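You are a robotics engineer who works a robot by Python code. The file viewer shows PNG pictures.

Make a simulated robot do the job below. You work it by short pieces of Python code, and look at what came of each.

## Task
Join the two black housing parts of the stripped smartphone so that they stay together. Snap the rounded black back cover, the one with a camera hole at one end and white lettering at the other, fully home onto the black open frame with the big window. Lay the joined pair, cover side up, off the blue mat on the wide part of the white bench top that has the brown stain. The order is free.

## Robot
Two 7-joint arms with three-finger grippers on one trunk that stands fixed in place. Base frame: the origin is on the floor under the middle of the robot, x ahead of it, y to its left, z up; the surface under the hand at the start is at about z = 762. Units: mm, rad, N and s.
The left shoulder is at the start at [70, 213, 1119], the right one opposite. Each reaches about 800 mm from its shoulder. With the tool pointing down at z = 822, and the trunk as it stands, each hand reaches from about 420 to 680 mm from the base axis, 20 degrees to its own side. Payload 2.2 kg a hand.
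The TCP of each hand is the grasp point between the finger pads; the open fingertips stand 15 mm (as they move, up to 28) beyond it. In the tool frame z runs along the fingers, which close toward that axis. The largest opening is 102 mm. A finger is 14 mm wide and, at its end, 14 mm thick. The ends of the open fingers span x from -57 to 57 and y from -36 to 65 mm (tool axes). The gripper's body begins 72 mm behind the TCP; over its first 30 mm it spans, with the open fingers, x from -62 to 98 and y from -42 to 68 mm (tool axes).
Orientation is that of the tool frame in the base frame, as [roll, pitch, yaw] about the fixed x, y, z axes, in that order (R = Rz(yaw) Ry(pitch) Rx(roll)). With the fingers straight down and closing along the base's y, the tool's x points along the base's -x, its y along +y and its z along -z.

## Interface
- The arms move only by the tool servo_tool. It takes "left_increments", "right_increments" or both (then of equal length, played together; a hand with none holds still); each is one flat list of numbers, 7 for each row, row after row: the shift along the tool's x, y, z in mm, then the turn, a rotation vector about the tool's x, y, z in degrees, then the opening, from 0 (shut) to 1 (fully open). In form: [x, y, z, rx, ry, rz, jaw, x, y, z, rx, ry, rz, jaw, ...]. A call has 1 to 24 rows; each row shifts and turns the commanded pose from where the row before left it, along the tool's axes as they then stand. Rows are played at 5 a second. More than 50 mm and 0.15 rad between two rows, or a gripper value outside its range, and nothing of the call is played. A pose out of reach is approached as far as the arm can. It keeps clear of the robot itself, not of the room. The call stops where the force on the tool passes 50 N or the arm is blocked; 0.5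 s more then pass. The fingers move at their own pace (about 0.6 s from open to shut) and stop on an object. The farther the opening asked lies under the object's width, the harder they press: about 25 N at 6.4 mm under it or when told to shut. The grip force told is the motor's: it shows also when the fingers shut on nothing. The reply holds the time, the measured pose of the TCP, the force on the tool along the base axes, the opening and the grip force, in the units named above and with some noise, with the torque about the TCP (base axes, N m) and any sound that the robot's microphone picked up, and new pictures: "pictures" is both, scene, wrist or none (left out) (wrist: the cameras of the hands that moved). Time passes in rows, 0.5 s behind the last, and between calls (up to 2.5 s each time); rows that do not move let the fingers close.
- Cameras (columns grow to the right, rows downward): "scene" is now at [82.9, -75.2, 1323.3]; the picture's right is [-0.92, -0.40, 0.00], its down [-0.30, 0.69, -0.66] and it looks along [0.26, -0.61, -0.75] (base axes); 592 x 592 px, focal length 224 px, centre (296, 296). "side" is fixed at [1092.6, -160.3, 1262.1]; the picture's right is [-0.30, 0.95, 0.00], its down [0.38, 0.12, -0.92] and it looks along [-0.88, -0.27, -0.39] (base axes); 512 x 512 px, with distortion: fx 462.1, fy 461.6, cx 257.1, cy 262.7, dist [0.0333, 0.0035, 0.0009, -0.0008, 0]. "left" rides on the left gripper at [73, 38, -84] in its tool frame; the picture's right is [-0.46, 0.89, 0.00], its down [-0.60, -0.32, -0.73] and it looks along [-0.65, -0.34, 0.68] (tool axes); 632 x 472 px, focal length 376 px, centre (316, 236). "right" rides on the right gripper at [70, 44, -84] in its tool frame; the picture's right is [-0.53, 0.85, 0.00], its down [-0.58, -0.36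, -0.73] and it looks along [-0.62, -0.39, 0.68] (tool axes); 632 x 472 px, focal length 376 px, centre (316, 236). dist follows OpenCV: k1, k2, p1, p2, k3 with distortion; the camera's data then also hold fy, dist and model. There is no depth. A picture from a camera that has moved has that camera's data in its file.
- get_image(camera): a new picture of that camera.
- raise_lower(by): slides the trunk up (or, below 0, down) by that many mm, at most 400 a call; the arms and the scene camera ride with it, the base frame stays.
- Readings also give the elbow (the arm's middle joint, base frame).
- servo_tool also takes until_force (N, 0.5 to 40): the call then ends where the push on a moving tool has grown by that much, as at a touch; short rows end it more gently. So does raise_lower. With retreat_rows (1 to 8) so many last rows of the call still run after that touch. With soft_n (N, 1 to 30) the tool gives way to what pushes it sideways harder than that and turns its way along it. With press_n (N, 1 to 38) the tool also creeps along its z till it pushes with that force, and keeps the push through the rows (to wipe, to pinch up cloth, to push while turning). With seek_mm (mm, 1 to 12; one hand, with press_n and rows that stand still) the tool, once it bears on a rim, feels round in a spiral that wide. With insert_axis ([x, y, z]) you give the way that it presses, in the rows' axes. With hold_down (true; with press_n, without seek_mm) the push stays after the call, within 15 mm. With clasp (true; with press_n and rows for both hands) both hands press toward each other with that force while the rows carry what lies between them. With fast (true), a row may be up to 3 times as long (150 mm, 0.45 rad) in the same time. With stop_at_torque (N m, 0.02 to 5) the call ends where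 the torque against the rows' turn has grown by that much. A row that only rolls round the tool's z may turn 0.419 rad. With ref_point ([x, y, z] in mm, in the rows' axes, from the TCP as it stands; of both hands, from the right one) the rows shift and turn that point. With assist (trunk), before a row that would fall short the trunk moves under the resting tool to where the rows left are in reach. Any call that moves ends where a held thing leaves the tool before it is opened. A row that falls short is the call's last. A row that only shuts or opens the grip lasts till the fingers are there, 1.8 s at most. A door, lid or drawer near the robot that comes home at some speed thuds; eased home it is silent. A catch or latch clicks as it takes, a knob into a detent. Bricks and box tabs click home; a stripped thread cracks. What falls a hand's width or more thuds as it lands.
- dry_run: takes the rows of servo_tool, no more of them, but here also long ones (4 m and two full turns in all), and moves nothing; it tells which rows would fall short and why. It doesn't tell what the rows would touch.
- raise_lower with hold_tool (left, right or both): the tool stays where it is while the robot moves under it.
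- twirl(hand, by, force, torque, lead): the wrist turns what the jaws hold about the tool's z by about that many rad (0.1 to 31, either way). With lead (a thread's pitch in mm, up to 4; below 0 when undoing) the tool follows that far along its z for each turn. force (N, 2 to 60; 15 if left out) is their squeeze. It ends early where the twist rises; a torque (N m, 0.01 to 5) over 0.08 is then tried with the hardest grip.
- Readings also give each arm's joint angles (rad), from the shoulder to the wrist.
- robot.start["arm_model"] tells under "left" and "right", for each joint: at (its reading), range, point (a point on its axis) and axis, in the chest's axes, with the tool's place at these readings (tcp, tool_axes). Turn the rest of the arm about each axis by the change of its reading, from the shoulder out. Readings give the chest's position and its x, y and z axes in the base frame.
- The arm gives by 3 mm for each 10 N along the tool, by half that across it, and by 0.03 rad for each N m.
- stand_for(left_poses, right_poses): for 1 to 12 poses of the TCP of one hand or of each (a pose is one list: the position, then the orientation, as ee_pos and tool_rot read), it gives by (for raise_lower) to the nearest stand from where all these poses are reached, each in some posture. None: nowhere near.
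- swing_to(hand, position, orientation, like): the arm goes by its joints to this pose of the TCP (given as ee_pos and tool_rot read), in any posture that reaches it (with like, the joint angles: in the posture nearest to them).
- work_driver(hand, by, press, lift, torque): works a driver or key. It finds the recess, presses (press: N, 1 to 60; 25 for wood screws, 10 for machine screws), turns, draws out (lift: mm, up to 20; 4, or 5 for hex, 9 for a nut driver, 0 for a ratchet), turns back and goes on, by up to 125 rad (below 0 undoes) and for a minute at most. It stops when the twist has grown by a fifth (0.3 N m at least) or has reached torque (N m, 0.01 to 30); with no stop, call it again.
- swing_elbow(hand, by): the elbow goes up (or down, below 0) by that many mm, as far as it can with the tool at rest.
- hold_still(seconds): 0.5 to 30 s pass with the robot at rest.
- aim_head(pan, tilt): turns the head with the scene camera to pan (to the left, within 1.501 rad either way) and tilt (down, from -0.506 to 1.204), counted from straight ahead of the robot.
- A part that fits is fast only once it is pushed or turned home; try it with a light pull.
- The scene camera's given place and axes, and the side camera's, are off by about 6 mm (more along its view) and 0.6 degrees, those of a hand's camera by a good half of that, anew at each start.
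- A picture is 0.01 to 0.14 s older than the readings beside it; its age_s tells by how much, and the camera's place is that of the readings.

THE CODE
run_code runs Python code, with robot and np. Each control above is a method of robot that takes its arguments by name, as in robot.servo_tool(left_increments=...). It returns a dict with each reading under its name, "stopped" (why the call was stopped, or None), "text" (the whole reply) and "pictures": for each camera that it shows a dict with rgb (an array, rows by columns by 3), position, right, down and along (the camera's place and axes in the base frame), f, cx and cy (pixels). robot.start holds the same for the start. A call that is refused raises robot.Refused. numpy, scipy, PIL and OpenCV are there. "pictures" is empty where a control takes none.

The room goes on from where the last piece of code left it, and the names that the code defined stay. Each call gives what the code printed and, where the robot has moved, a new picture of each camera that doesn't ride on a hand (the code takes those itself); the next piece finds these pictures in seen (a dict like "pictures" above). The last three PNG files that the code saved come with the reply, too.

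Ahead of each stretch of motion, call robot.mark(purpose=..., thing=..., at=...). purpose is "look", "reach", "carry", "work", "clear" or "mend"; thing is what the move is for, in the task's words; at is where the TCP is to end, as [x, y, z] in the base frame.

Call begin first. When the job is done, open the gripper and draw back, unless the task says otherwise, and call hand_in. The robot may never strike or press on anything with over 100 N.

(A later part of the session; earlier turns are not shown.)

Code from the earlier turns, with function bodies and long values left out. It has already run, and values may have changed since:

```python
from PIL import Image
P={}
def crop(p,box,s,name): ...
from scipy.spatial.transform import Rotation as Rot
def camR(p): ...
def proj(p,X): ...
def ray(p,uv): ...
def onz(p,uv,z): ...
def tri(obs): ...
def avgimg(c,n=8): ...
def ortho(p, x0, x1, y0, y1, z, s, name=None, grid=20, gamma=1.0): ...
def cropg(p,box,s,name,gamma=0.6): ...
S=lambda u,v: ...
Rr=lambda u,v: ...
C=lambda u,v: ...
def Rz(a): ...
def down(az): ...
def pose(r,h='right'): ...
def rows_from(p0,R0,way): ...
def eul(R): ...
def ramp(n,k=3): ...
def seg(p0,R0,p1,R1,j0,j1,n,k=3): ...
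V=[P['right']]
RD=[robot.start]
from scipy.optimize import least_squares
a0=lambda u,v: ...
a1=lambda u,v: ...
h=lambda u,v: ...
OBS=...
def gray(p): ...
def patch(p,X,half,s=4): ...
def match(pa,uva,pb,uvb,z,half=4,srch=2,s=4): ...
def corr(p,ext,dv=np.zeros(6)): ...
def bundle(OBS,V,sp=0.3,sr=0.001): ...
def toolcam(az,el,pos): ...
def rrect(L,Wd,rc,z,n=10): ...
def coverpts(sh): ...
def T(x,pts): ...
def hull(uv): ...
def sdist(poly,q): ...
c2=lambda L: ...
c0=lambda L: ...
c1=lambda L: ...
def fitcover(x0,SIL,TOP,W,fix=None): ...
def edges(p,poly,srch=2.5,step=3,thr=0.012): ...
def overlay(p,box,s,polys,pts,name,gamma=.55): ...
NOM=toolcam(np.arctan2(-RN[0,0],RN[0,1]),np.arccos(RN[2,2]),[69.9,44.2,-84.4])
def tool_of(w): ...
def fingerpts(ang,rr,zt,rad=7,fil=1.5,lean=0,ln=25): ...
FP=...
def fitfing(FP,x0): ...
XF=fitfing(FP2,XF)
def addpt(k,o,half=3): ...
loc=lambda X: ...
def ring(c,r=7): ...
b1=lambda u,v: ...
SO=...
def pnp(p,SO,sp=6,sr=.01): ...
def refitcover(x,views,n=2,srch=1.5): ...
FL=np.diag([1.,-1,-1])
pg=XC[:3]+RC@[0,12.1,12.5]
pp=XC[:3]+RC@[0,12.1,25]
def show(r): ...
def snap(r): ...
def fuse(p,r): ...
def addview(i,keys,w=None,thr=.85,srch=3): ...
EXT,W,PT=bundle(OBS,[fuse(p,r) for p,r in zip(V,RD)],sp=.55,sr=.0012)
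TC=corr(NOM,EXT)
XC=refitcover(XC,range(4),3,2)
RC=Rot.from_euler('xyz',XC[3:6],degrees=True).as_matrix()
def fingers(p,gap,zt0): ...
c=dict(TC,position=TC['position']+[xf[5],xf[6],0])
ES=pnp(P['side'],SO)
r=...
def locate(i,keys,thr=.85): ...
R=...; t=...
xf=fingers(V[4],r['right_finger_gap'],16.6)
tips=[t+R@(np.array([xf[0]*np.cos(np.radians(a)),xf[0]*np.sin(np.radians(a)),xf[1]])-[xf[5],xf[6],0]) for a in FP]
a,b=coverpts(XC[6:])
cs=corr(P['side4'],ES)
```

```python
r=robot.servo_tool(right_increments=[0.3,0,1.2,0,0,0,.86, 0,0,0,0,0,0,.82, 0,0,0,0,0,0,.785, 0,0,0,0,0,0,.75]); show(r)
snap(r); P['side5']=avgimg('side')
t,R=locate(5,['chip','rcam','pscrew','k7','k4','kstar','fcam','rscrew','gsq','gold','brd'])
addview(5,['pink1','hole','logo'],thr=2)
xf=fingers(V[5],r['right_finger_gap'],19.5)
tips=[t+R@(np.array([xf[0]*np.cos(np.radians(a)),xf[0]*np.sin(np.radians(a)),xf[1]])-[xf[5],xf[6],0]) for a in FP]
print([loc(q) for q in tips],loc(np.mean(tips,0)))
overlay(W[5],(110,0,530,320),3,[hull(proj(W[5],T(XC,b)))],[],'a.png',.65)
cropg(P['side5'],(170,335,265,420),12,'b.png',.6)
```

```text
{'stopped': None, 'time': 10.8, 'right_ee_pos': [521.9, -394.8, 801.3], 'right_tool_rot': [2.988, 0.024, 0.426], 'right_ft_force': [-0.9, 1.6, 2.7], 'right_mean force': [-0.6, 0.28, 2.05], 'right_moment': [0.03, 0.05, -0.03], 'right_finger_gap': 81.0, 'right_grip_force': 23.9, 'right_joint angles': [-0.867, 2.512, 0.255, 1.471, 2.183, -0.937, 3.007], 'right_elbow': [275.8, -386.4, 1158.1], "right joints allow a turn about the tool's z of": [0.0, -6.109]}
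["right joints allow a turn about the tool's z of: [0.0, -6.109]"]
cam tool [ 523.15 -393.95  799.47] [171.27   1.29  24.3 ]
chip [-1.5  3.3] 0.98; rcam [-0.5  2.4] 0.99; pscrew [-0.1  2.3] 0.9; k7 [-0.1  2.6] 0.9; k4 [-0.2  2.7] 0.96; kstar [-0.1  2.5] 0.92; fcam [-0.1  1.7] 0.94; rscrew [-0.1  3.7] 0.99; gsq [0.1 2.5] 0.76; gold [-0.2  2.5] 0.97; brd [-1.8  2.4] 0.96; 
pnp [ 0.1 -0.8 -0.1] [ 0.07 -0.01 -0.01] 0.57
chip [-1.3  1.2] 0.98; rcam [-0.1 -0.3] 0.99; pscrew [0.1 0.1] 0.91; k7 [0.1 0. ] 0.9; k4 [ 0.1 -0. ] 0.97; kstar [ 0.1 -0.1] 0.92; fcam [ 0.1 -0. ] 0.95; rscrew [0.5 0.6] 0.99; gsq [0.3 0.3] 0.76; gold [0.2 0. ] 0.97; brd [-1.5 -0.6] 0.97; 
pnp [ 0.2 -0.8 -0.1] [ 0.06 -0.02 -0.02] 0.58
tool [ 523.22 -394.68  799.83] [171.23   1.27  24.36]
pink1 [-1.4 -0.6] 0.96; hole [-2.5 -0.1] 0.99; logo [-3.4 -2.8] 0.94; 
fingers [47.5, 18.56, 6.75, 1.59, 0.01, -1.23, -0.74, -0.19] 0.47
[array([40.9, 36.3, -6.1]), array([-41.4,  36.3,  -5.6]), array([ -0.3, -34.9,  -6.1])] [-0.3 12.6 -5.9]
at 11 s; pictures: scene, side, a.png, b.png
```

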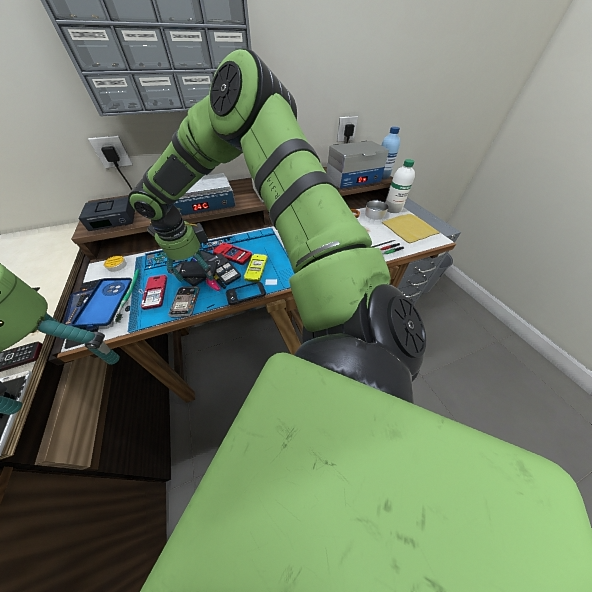

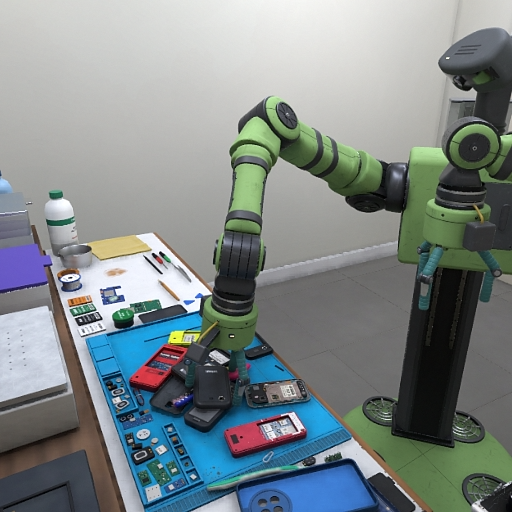

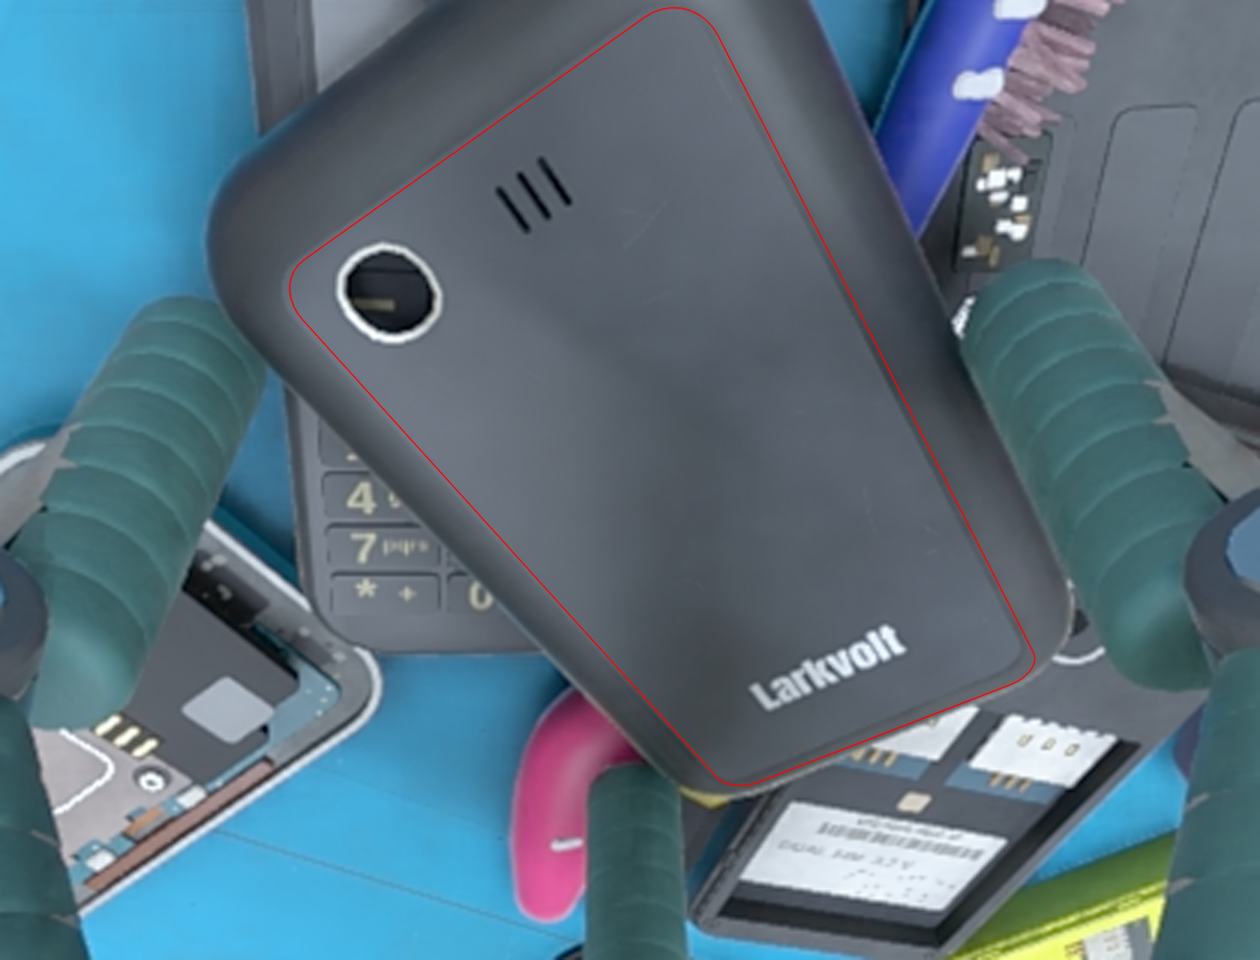

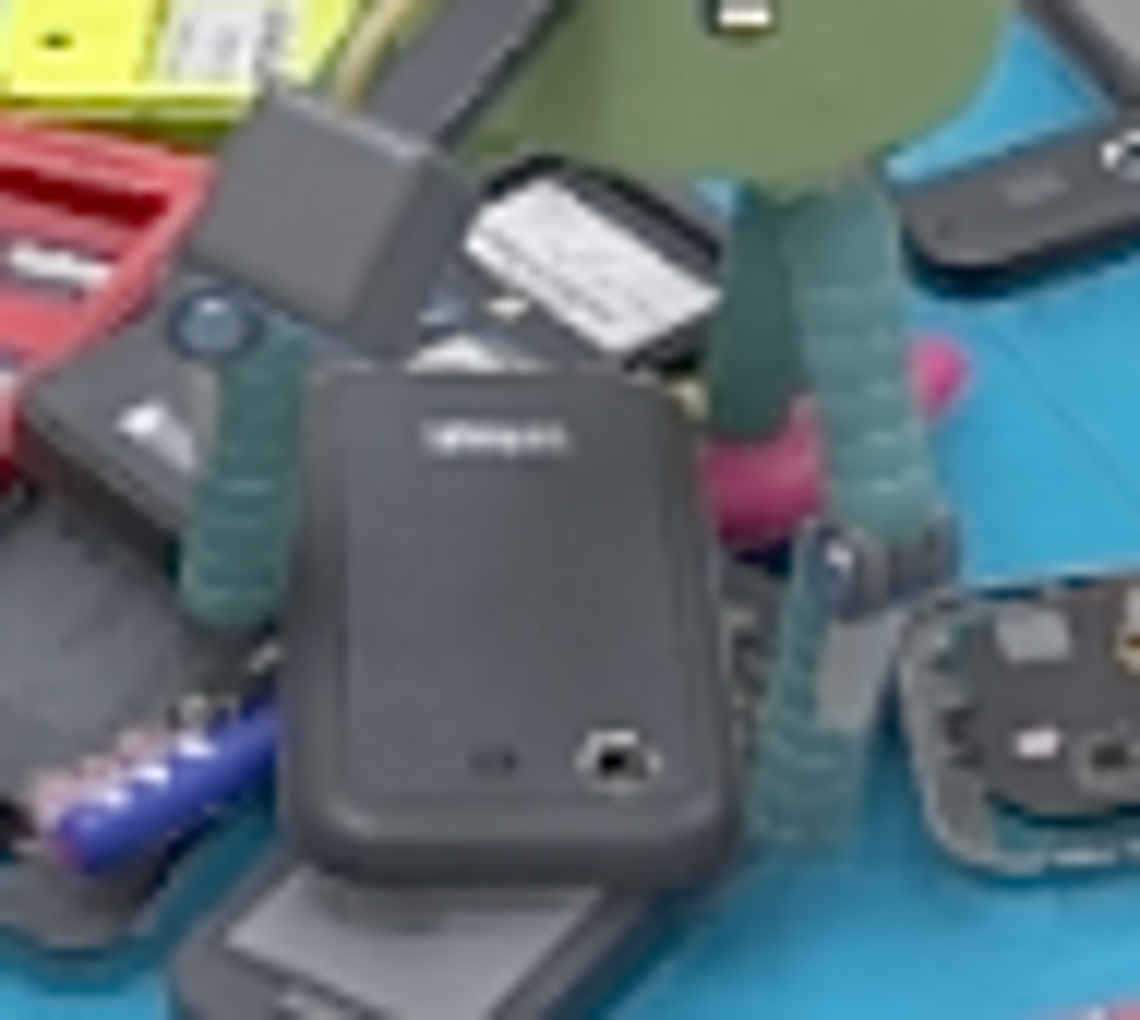

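```python
for k in ['chip','brd']: OBS[k].pop(5,None)
cropg(V[2],(248,218,392,315),10,'a.png',0.5)
cropg(V[3],(255,292,420,385),9,'b.png',0.5)
o1=ortho(W[1],305,430,-460,-335,770,5,gamma=.5);o2=ortho(W[2],305,430,-460,-335,770,5,gamma=.5);o0=ortho(W[0],305,430,-460,-335,770,5,gamma=.5);o3=ortho(corr(P['side'],ES),305,430,-460,-335,770,5,gamma=.5)
Image.fromarray(np.vstack([np.hstack([o1,o2]),np.hstack([o0,o3])])).save('c.png')
print(PT['fscrew'],PT['fcam'])
```

```text
[ 412.05372827 -383.45444207  769.78377001] [ 385.23349198 -360.7118749   770.72647247]
at 11 s; pictures: a.png, b.png, c.png
```

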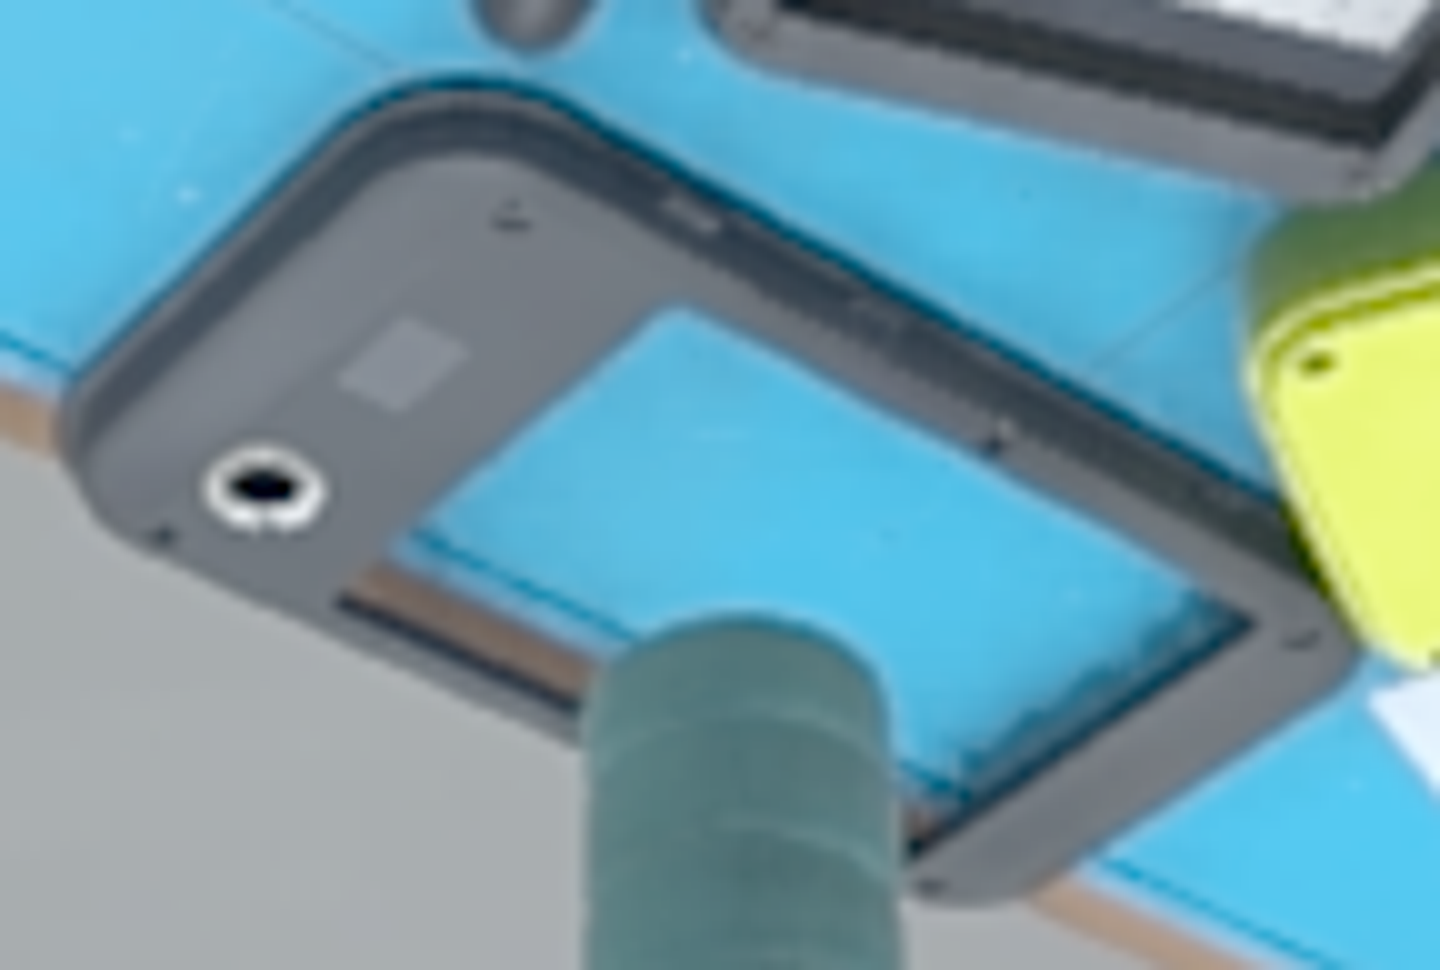

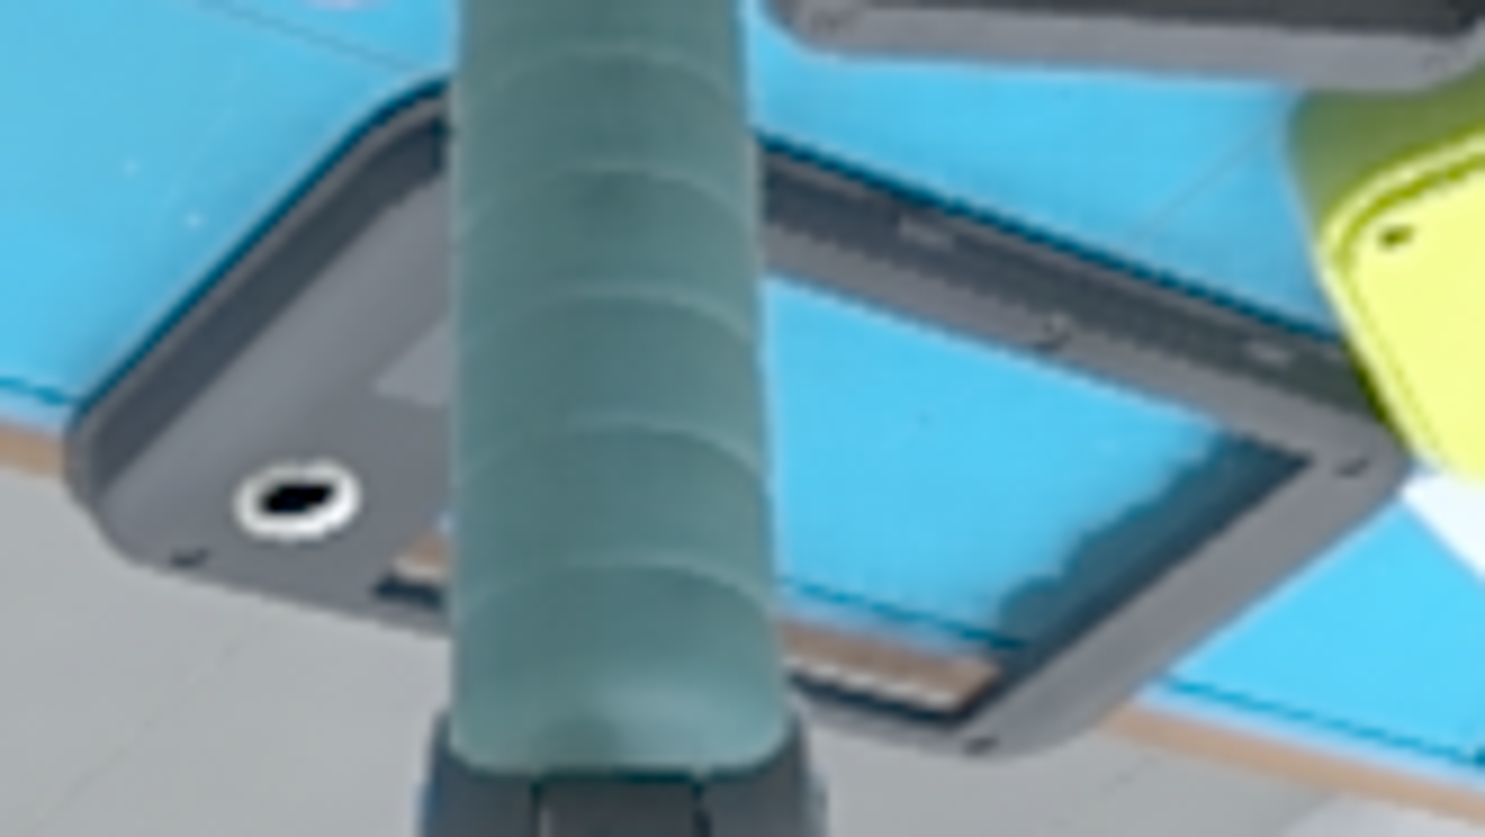

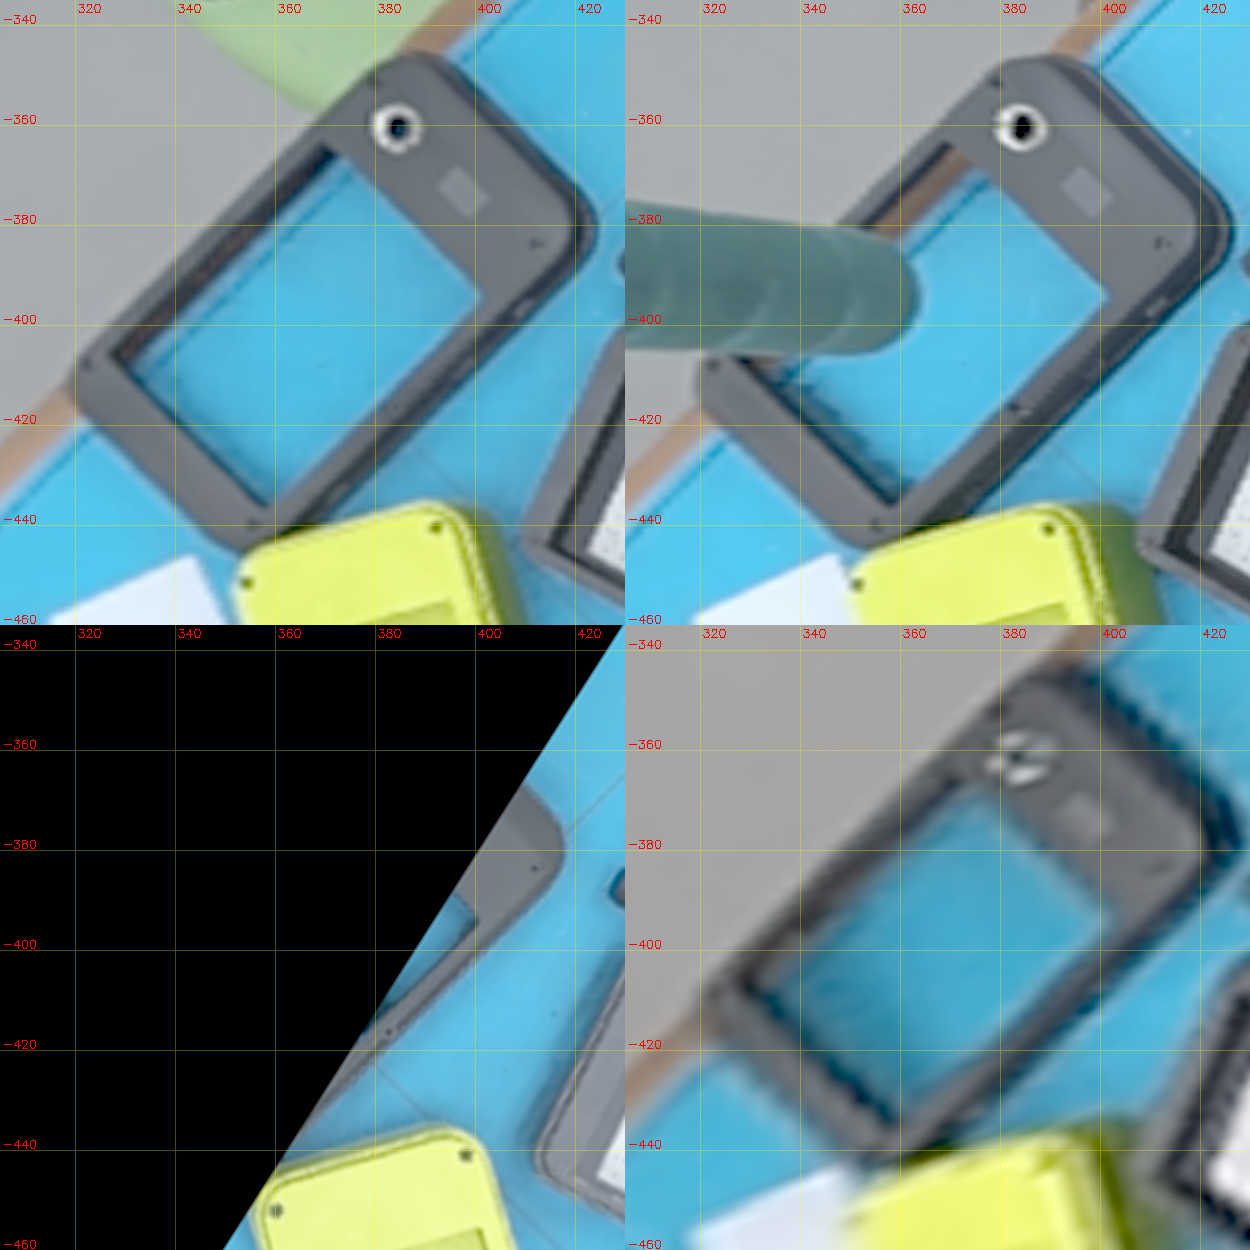

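```python
f2=lambda u,v:np.array([248+u/10,218+v/10]); f3=lambda u,v:np.array([255+u/9,292+v/9])
FO={'fs2':{1:b1(176,541),2:f2(165,537),3:f3(187,558)},'fs3':{1:b1(806,911),2:f2(930,885),3:f3(980,744)},'fs4':{1:b1(1103,652),2:f2(1298,639),3:f3(1352,466)},'fs5':{0:a0(249,37),2:f2(995,443),3:f3(1050,339)},
'w1':{0:a0(457,62),1:b1(595,312),2:f2(681,301)},'w2':{1:b1(320,607),2:f2(331,603),3:f3(368,595)},'w3':{1:b1(787,888),3:f3(952,730)},'w4':{1:b1(1072,635),2:f2(1260,625),3:f3(1315,461)}}
FQ={k:tri([(W[i],uv) for i,uv in o.items()])[0] for k,o in FO.items()}; FQ['fs1']=PT['fscrew']; FQ['cam']=PT['fcam']
def framepts(s):
    L,Wd,rc,H,ins,h1,ch=s
    return np.vstack([rrect(L,Wd,rc,-H),rrect(L,Wd,rc,-H+h1),rrect(L-2*ins,Wd-2*ins,rc-ins,-ch),rrect(L-2*ins-2*ch,Wd-2*ins-2*ch,rc-ins-ch,0)])
def silh(p,poly,srch):
    e=edges(p,poly,srch,step=2,thr=.04); c=poly.mean(0); keep=[]
    for q in e:
        ok=True
        for s in(-2.5,2.5):
            u=q+s*(q-c)/np.linalg.norm(q-c); col=p['f32'][int(u[1]),int(u[0])]
            if s<0 and (abs(col[1]-col[0])>22 and col[2]-col[1]<8 or col[1]>120): ok=False
            if s>0 and (col[2]<col[1]+8 and col[1]-col[0]>15): ok=False
        if ok: keep.append(q)
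    return np.array(keep).reshape(-1,2)
cams={0:W[0],1:W[1],2:W[2],3:W[3],'s':corr(P['side'],ES)}
XR=np.array([368,-396,770,0.01,0.01,45,103,59,12,7,1.5,1.5,.5])
for srch in(3,2,1.5):
    E={i:silh(c,hull(proj(c,T(XR,framepts(XR[6:])))),srch) for i,c in cams.items()}
    def res(x):
        return np.concatenate([(x[6:]-[103.3,59.4,12,7,1.5,1.5,.5])/[2,2,1,1,1,.5,.3]*.4,x[3:5]/.3]+[sdist(hull(proj(cams[i],T(x,framepts(x[6:])))),q)-.15 for i,q in E.items()])
    s=least_squares(res,XR,loss='cauchy',f_scale=.4); XR=s.x; print(XR.round(2),np.sqrt(np.mean(s.fun**2)).round(2))
RF=Rot.from_euler('xyz',XR[3:6],degrees=True).as_matrix()
for k,q in FQ.items(): print(k,q.round(1),(RF.T@(q-XR[:3])).round(1))
overlay(W[2],(248,218,392,315),8,[hull(proj(W[2],T(XR,framepts(XR[6:]))))],E[2],'a.png')
overlay(W[1],(255,135,385,240),8,[hull(proj(W[1],T(XR,framepts(XR[6:]))))],E[1],'b.png')
# cover in the hand (tool axes)
SH=XC[6:].copy()
def inhand(p,x0,srchs=(5,3,1.5,1.5)):
    c=dict(TC,f32=p['f32']); a,b=coverpts(SH); x=np.array(x0,float)
    for srch in srchs:
        e1=edges(c,hull(proj(c,T(x,a))),srch); e2=edges(c,hull(proj(c,T(x,b))),min(srch,4),thr=.005)
        f=lambda x:np.r_[.5*sdist(hull(proj(c,T(x,a))),e1),sdist(hull(proj(c,T(x,b))),e2)]
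        s=least_squares(f,x,loss='cauchy',f_scale=.5); x=s.x
    print('in hand',x.round(2),np.median(np.abs(s.fun)).round(2)); return x,c,np.vstack([e1,e2])
t,R=tool_of(W[4]); x4=np.r_[R.T@(XC[:3]-t),Rot.from_matrix(R.T@RC).as_euler('xyz',degrees=True)]; print(x4.round(2)); inhand(V[4],x4)
XH,c,e=inhand(V[5],x4+[.3,-1,-.3,0,0,0]); a,b=coverpts(SH)
overlay(c,(110,0,530,320),3,[hull(proj(c,T(XH,a))),hull(proj(c,T(XH,b)))],e,'c.png',.65)
```

```text
[ 368.27 -395.78  769.58    1.22   -0.08   44.72  102.9    57.01   11.77
    6.14    2.23    1.57    0.37] 0.29
[ 368.26 -395.78  769.57    1.2    -0.08   44.73  102.93   57.03   11.79
    6.13    2.26    1.62    0.36] 0.29
[ 368.28 -395.79  769.56    1.22   -0.07   44.74  102.92   57.03   11.77
    6.1     2.24    1.56    0.35] 0.28
fs2 [ 380.4 -351.7  770.8] [39.6 22.8  0.7]
fs3 [ 322.8 -407.9  770.1] [-40.8  23.4   0.1]
fs4 [ 355.3 -439.7  769.8] [-40.1 -22.    0.8]
fs5 [ 382.8 -416.6  769.6] [ -4.3 -25.    0.6]
w1 [ 401.2 -394.2  769.1] [ 24.5 -22.1  -0. ]
w2 [ 371.5 -363.7  771.7] [24.9 20.6  1.7]
w3 [ 326.2 -405.9  770. ] [-37.   22.4   0. ]
w4 [ 358.3 -436.6  770.3] [-35.8 -21.9   1.3]
fs1 [ 412.1 -383.5  769.8] [ 39.8 -22.    0.6]
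cam [ 385.2 -360.7  770.7] [36.7 13.   0.8]
[  1.27  12.8   12.92 179.97   0.31   0.05]
in hand [  1.3   12.79  12.94 179.85   0.47  -0.01] 0.1
in hand [  1.71  12.35  13.99 181.63   1.2    0.21] 0.1
at 11 s; pictures: a.png, b.png, c.png
```

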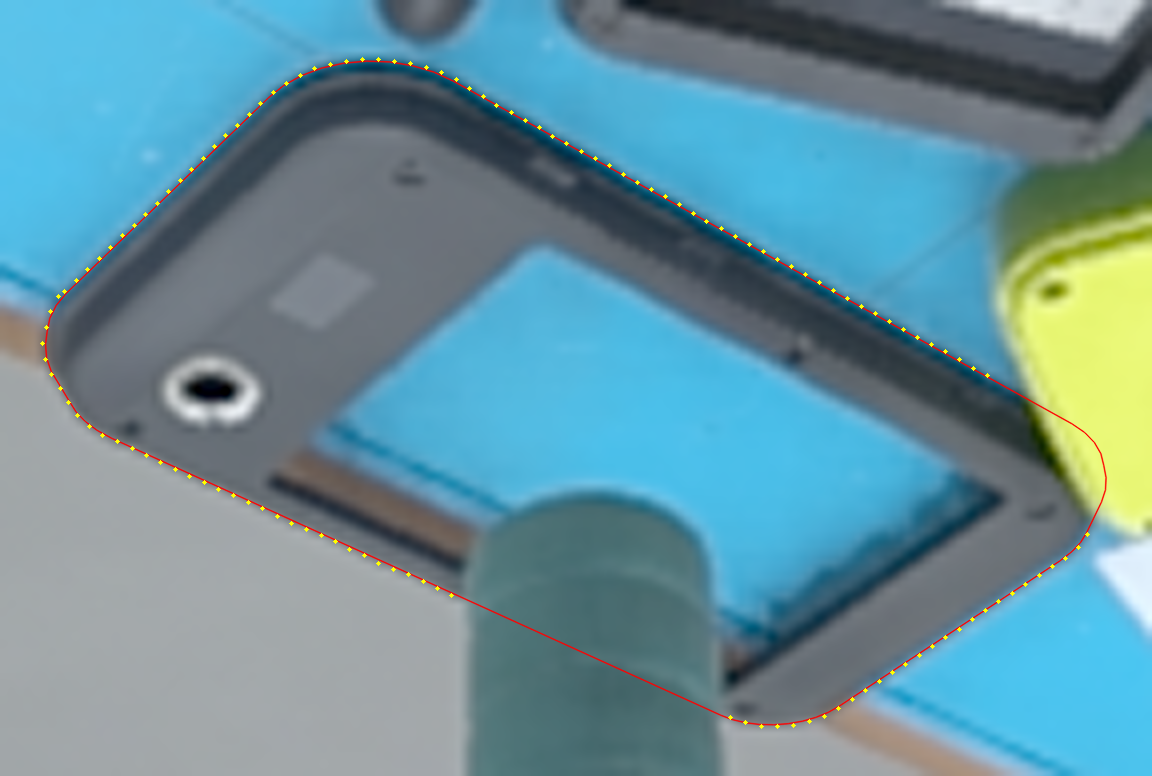

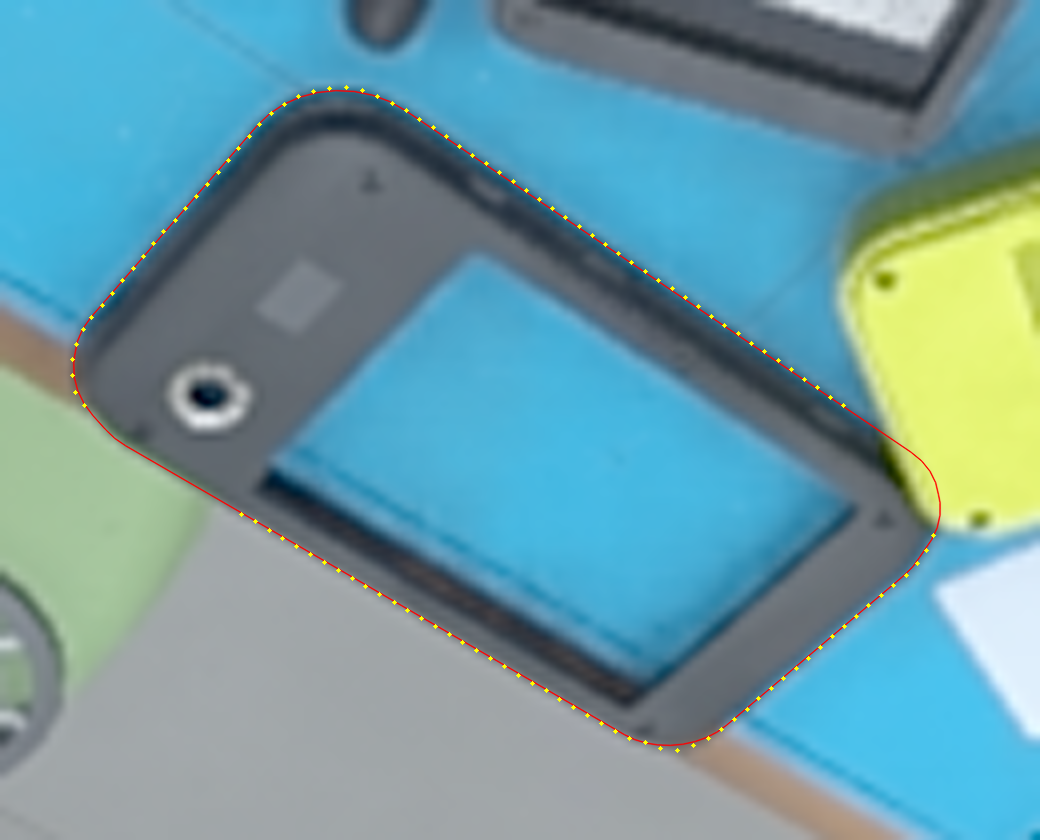

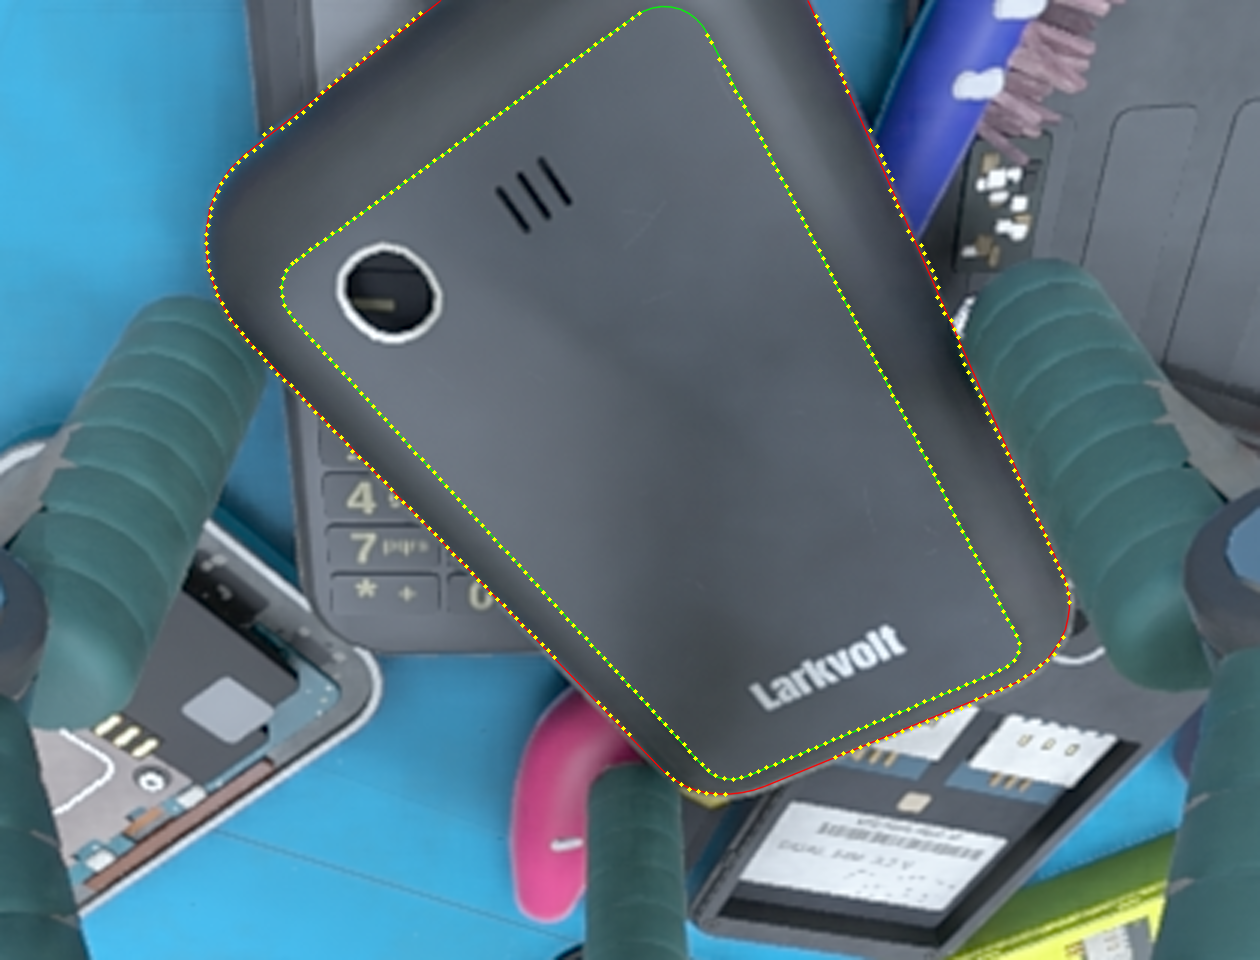

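```python
FC=np.array([368.0,-395.7,770.0]); FR=Rot.from_euler('xyz',[0.3,0,44.6],degrees=True).as_matrix()
def tool_for(XH,c,Rc):
    Rh=Rot.from_euler('xyz',XH[3:],degrees=True).as_matrix(); R=Rc@Rh.T; return np.array(c)-R@XH[:3],R
pe,Re=tool_for(XH,FC+[0,0,2],FR); print(pe,np.degrees(eul(Re)))
t,R=tool_of(W[5])
Rm=R@Rot.from_rotvec(.25*Rot.from_matrix(R.T@Re).as_rotvec()).as_matrix()
way=[(t-R[:,2]*2,R,.75),(t-R[:,2]*7,R,.75),(t-R[:,2]*15,R,.75)]+seg(t-R[:,2]*15,R,t+[-18,3,32],Rm,.75,.75,3,1)
robot.mark(purpose='carry',thing='rounded black back cover',at=pe.round(1).tolist())
r=robot.servo_tool(right_increments=rows_from(t,R,way)); show(r)
snap(r)
XH,c,e=inhand(V[6],XH)
overlay(c,(0,0,632,472),2,[hull(proj(c,T(XH,b)))],[],'a.png',.65)
P['side6']=avgimg('side');cropg(P['side6'],(170,315,265,400),12,'b.png',.6)
```

```text
[ 358.06293376 -387.70573616  785.73283958] [178.67367601   1.20450517  44.77980778]
{'stopped': None, 'time': 12.6, 'right_ee_pos': [506.4, -391.5, 828.1], 'right_tool_rot': [3.018, 0.027, 0.514], 'right_ft_force': [0.0, 0.0, -0.4], 'right_moment': [0.05, 0.01, -0.01], 'right_finger_gap': 81.0, 'right_grip_force': 23.5, 'right_joint angles': [-0.761, 2.429, 0.293, 1.553, 2.129, -1.028, 2.946], 'right_elbow': [251.9, -405.5, 1167.2], "right joints allow a turn about the tool's z of": [0.175, -6.109]}
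["right joints allow a turn about the tool's z of: [0.175, -6.109]"]
cam tool [ 504.94 -390.48  829.2 ] [172.85   1.49  29.54]
in hand [  1.73  12.35  13.95 181.48   1.26   0.2 ] 0.1
at 13 s; pictures: scene, side, a.png, b.png
```

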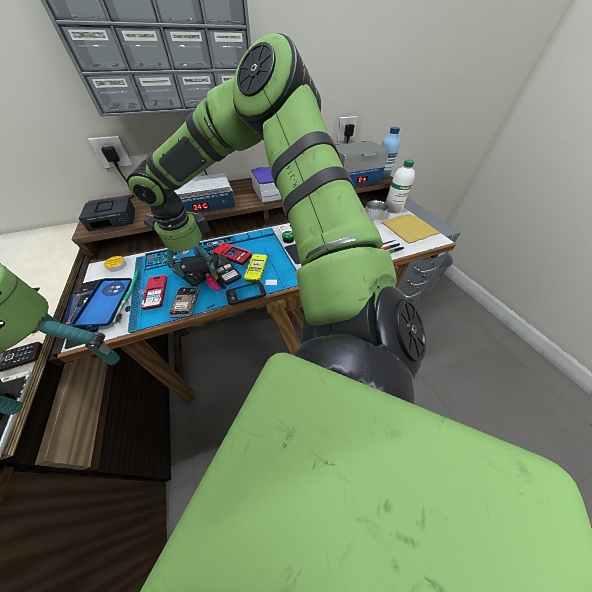

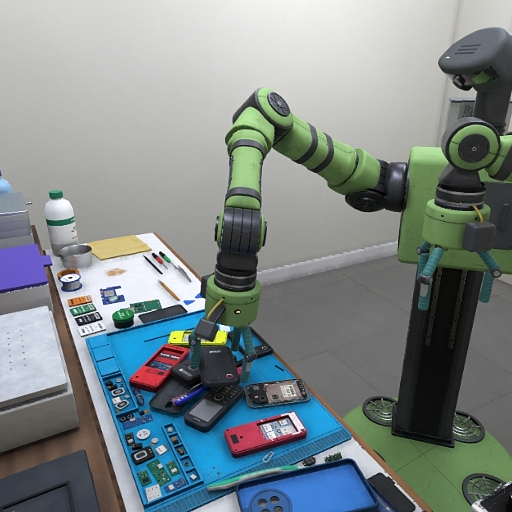

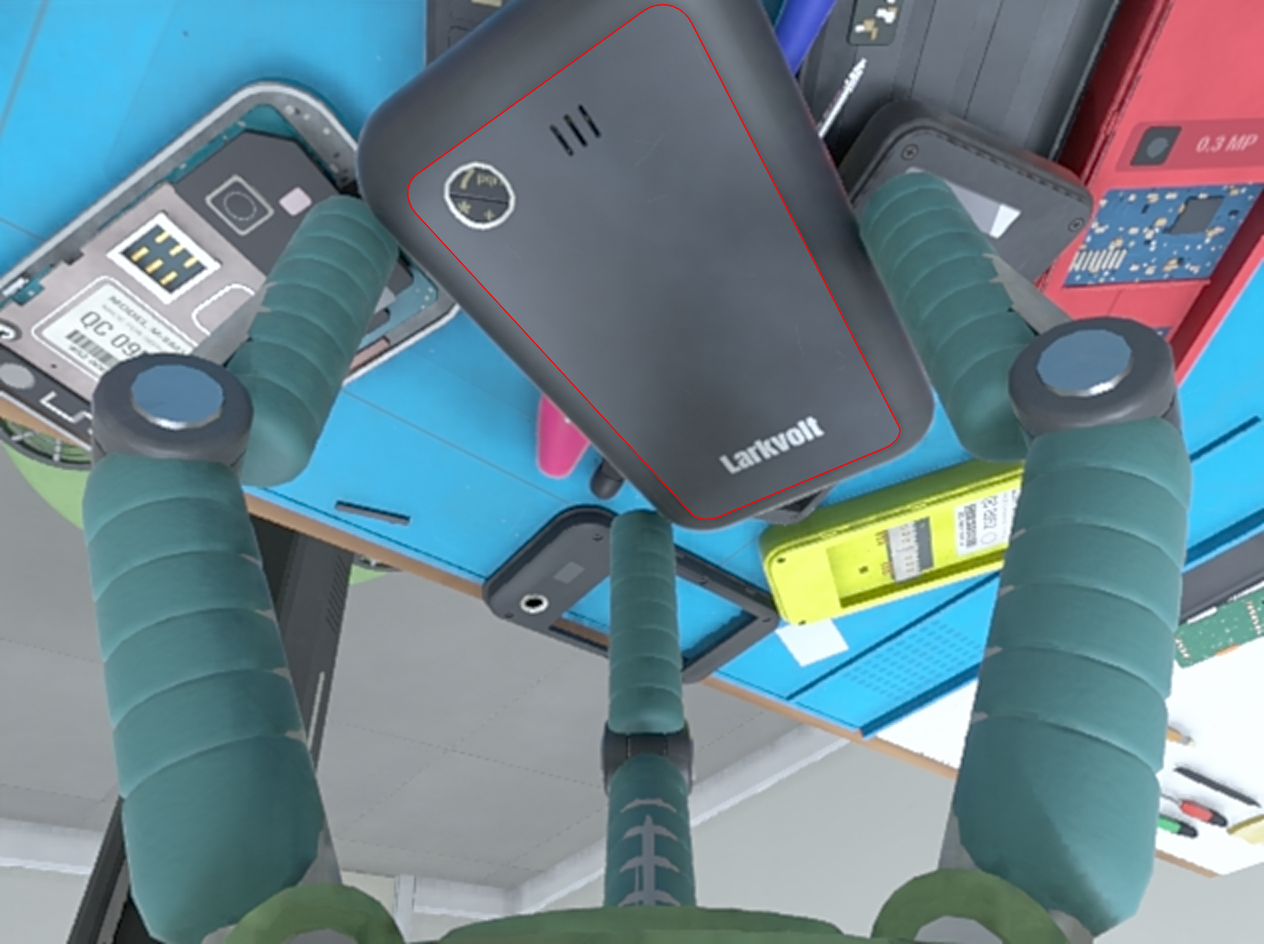

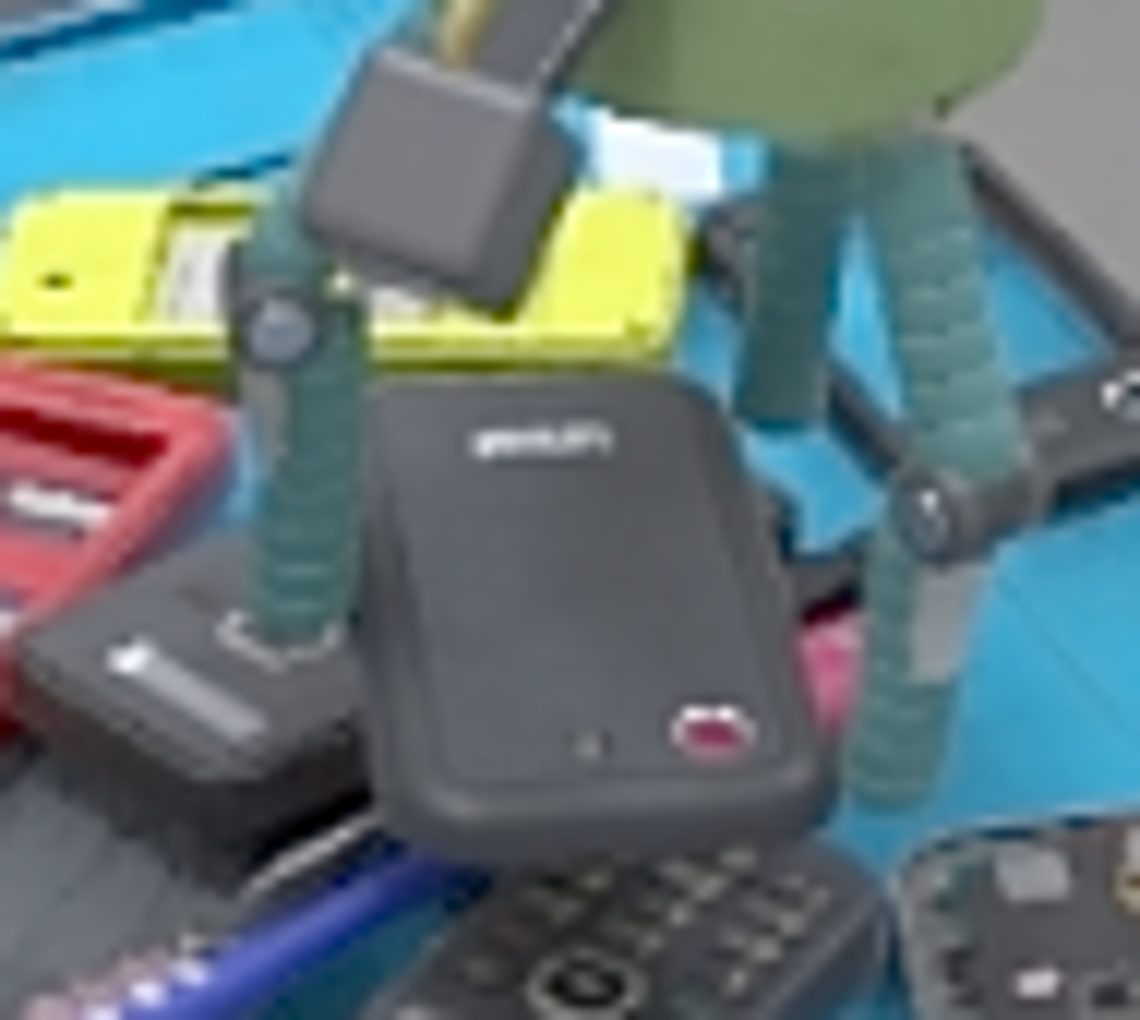

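```python
t,R=locate(6,['rcam','sim','fcam','ys1','ys2','ysq','fscrew'])
pe,Re=tool_for(XH,FC+[0,0,2],FR)
r=robot.servo_tool(right_increments=rows_from(t,R,seg(t,R,pe+[0,0,25],Re,.75,.75,9))); show(r)
print('want',pe+[0,0,25],np.degrees(eul(Re)))
snap(r)
XH,c,e=inhand(V[7],XH)
overlay(W[7],(0,0,632,472),2,[hull(proj(W[7],T(XR,framepts(XR[6:]))))],[proj(W[7],q) for q in PT.values()],'a.png',.65)
P['side7']=avgimg('side');cropg(P['side7'],(205,290,300,375),12,'b.png',.6)
P['scene7']=avgimg('scene');cropg(P['scene7'],(205,250,290,320),12,'c.png',.6)
```

```text
rcam [-3.2 -0.7] 0.99; sim [-0.9 -1.1] 0.96; fcam [-1.  -1.2] 0.94; ys1 [-1.6 -1.2] 0.95; ys2 [-1.2 -1.6] 0.69; ysq [-1.6 -1.2] 0.99; fscrew [-0.8 -1.1] 0.86; 
pnp [ 0.6  0.6 -0.7] [-0.02  0.05  0.01] 0.13
rcam [-0.1  0. ] 0.99; sim [-0.1  0. ] 0.97; fcam [0. 0.] 0.94; ys1 [-0.2  0. ] 0.95; ys2 [ 0.2 -0.3] 0.69; ysq [-0.1 -0. ] 0.99; fscrew [0.4 0. ] 0.87; 
pnp [ 0.6  0.5 -0.7] [-0.02  0.05  0.02] 0.13
tool [ 505.73 -391.55  829.65] [172.86   1.57  29.51]
{'stopped': None, 'time': 14.9, 'right_ee_pos': [358.7, -388.0, 810.3], 'right_tool_rot': [3.119, 0.021, 0.782], 'right_ft_force': [0.2, 0.3, 0.1], 'right_moment': [0.01, -0.04, 0.01], 'right_finger_gap': 81.0, 'right_grip_force': 23.4, 'right_joint angles': [-0.236, 2.147, -0.108, 2.124, 1.881, -1.002, 2.866], 'right_elbow': [136.6, -467.6, 1169.3], "right joints allow a turn about the tool's z of": [0.349, -5.934]}
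["right joints allow a turn about the tool's z of: [0.349, -5.934]"]
want [ 358.09243428 -387.74035057  810.72644249] [178.82623966   1.26210459  44.77587619]
cam tool [ 358.81 -387.3   810.64] [178.71   1.23  44.78]
in hand [  1.65  12.33  14.05 181.52   1.14   0.14] 0.15
at 15 s; pictures: scene, side, a.png, b.png, c.png
```

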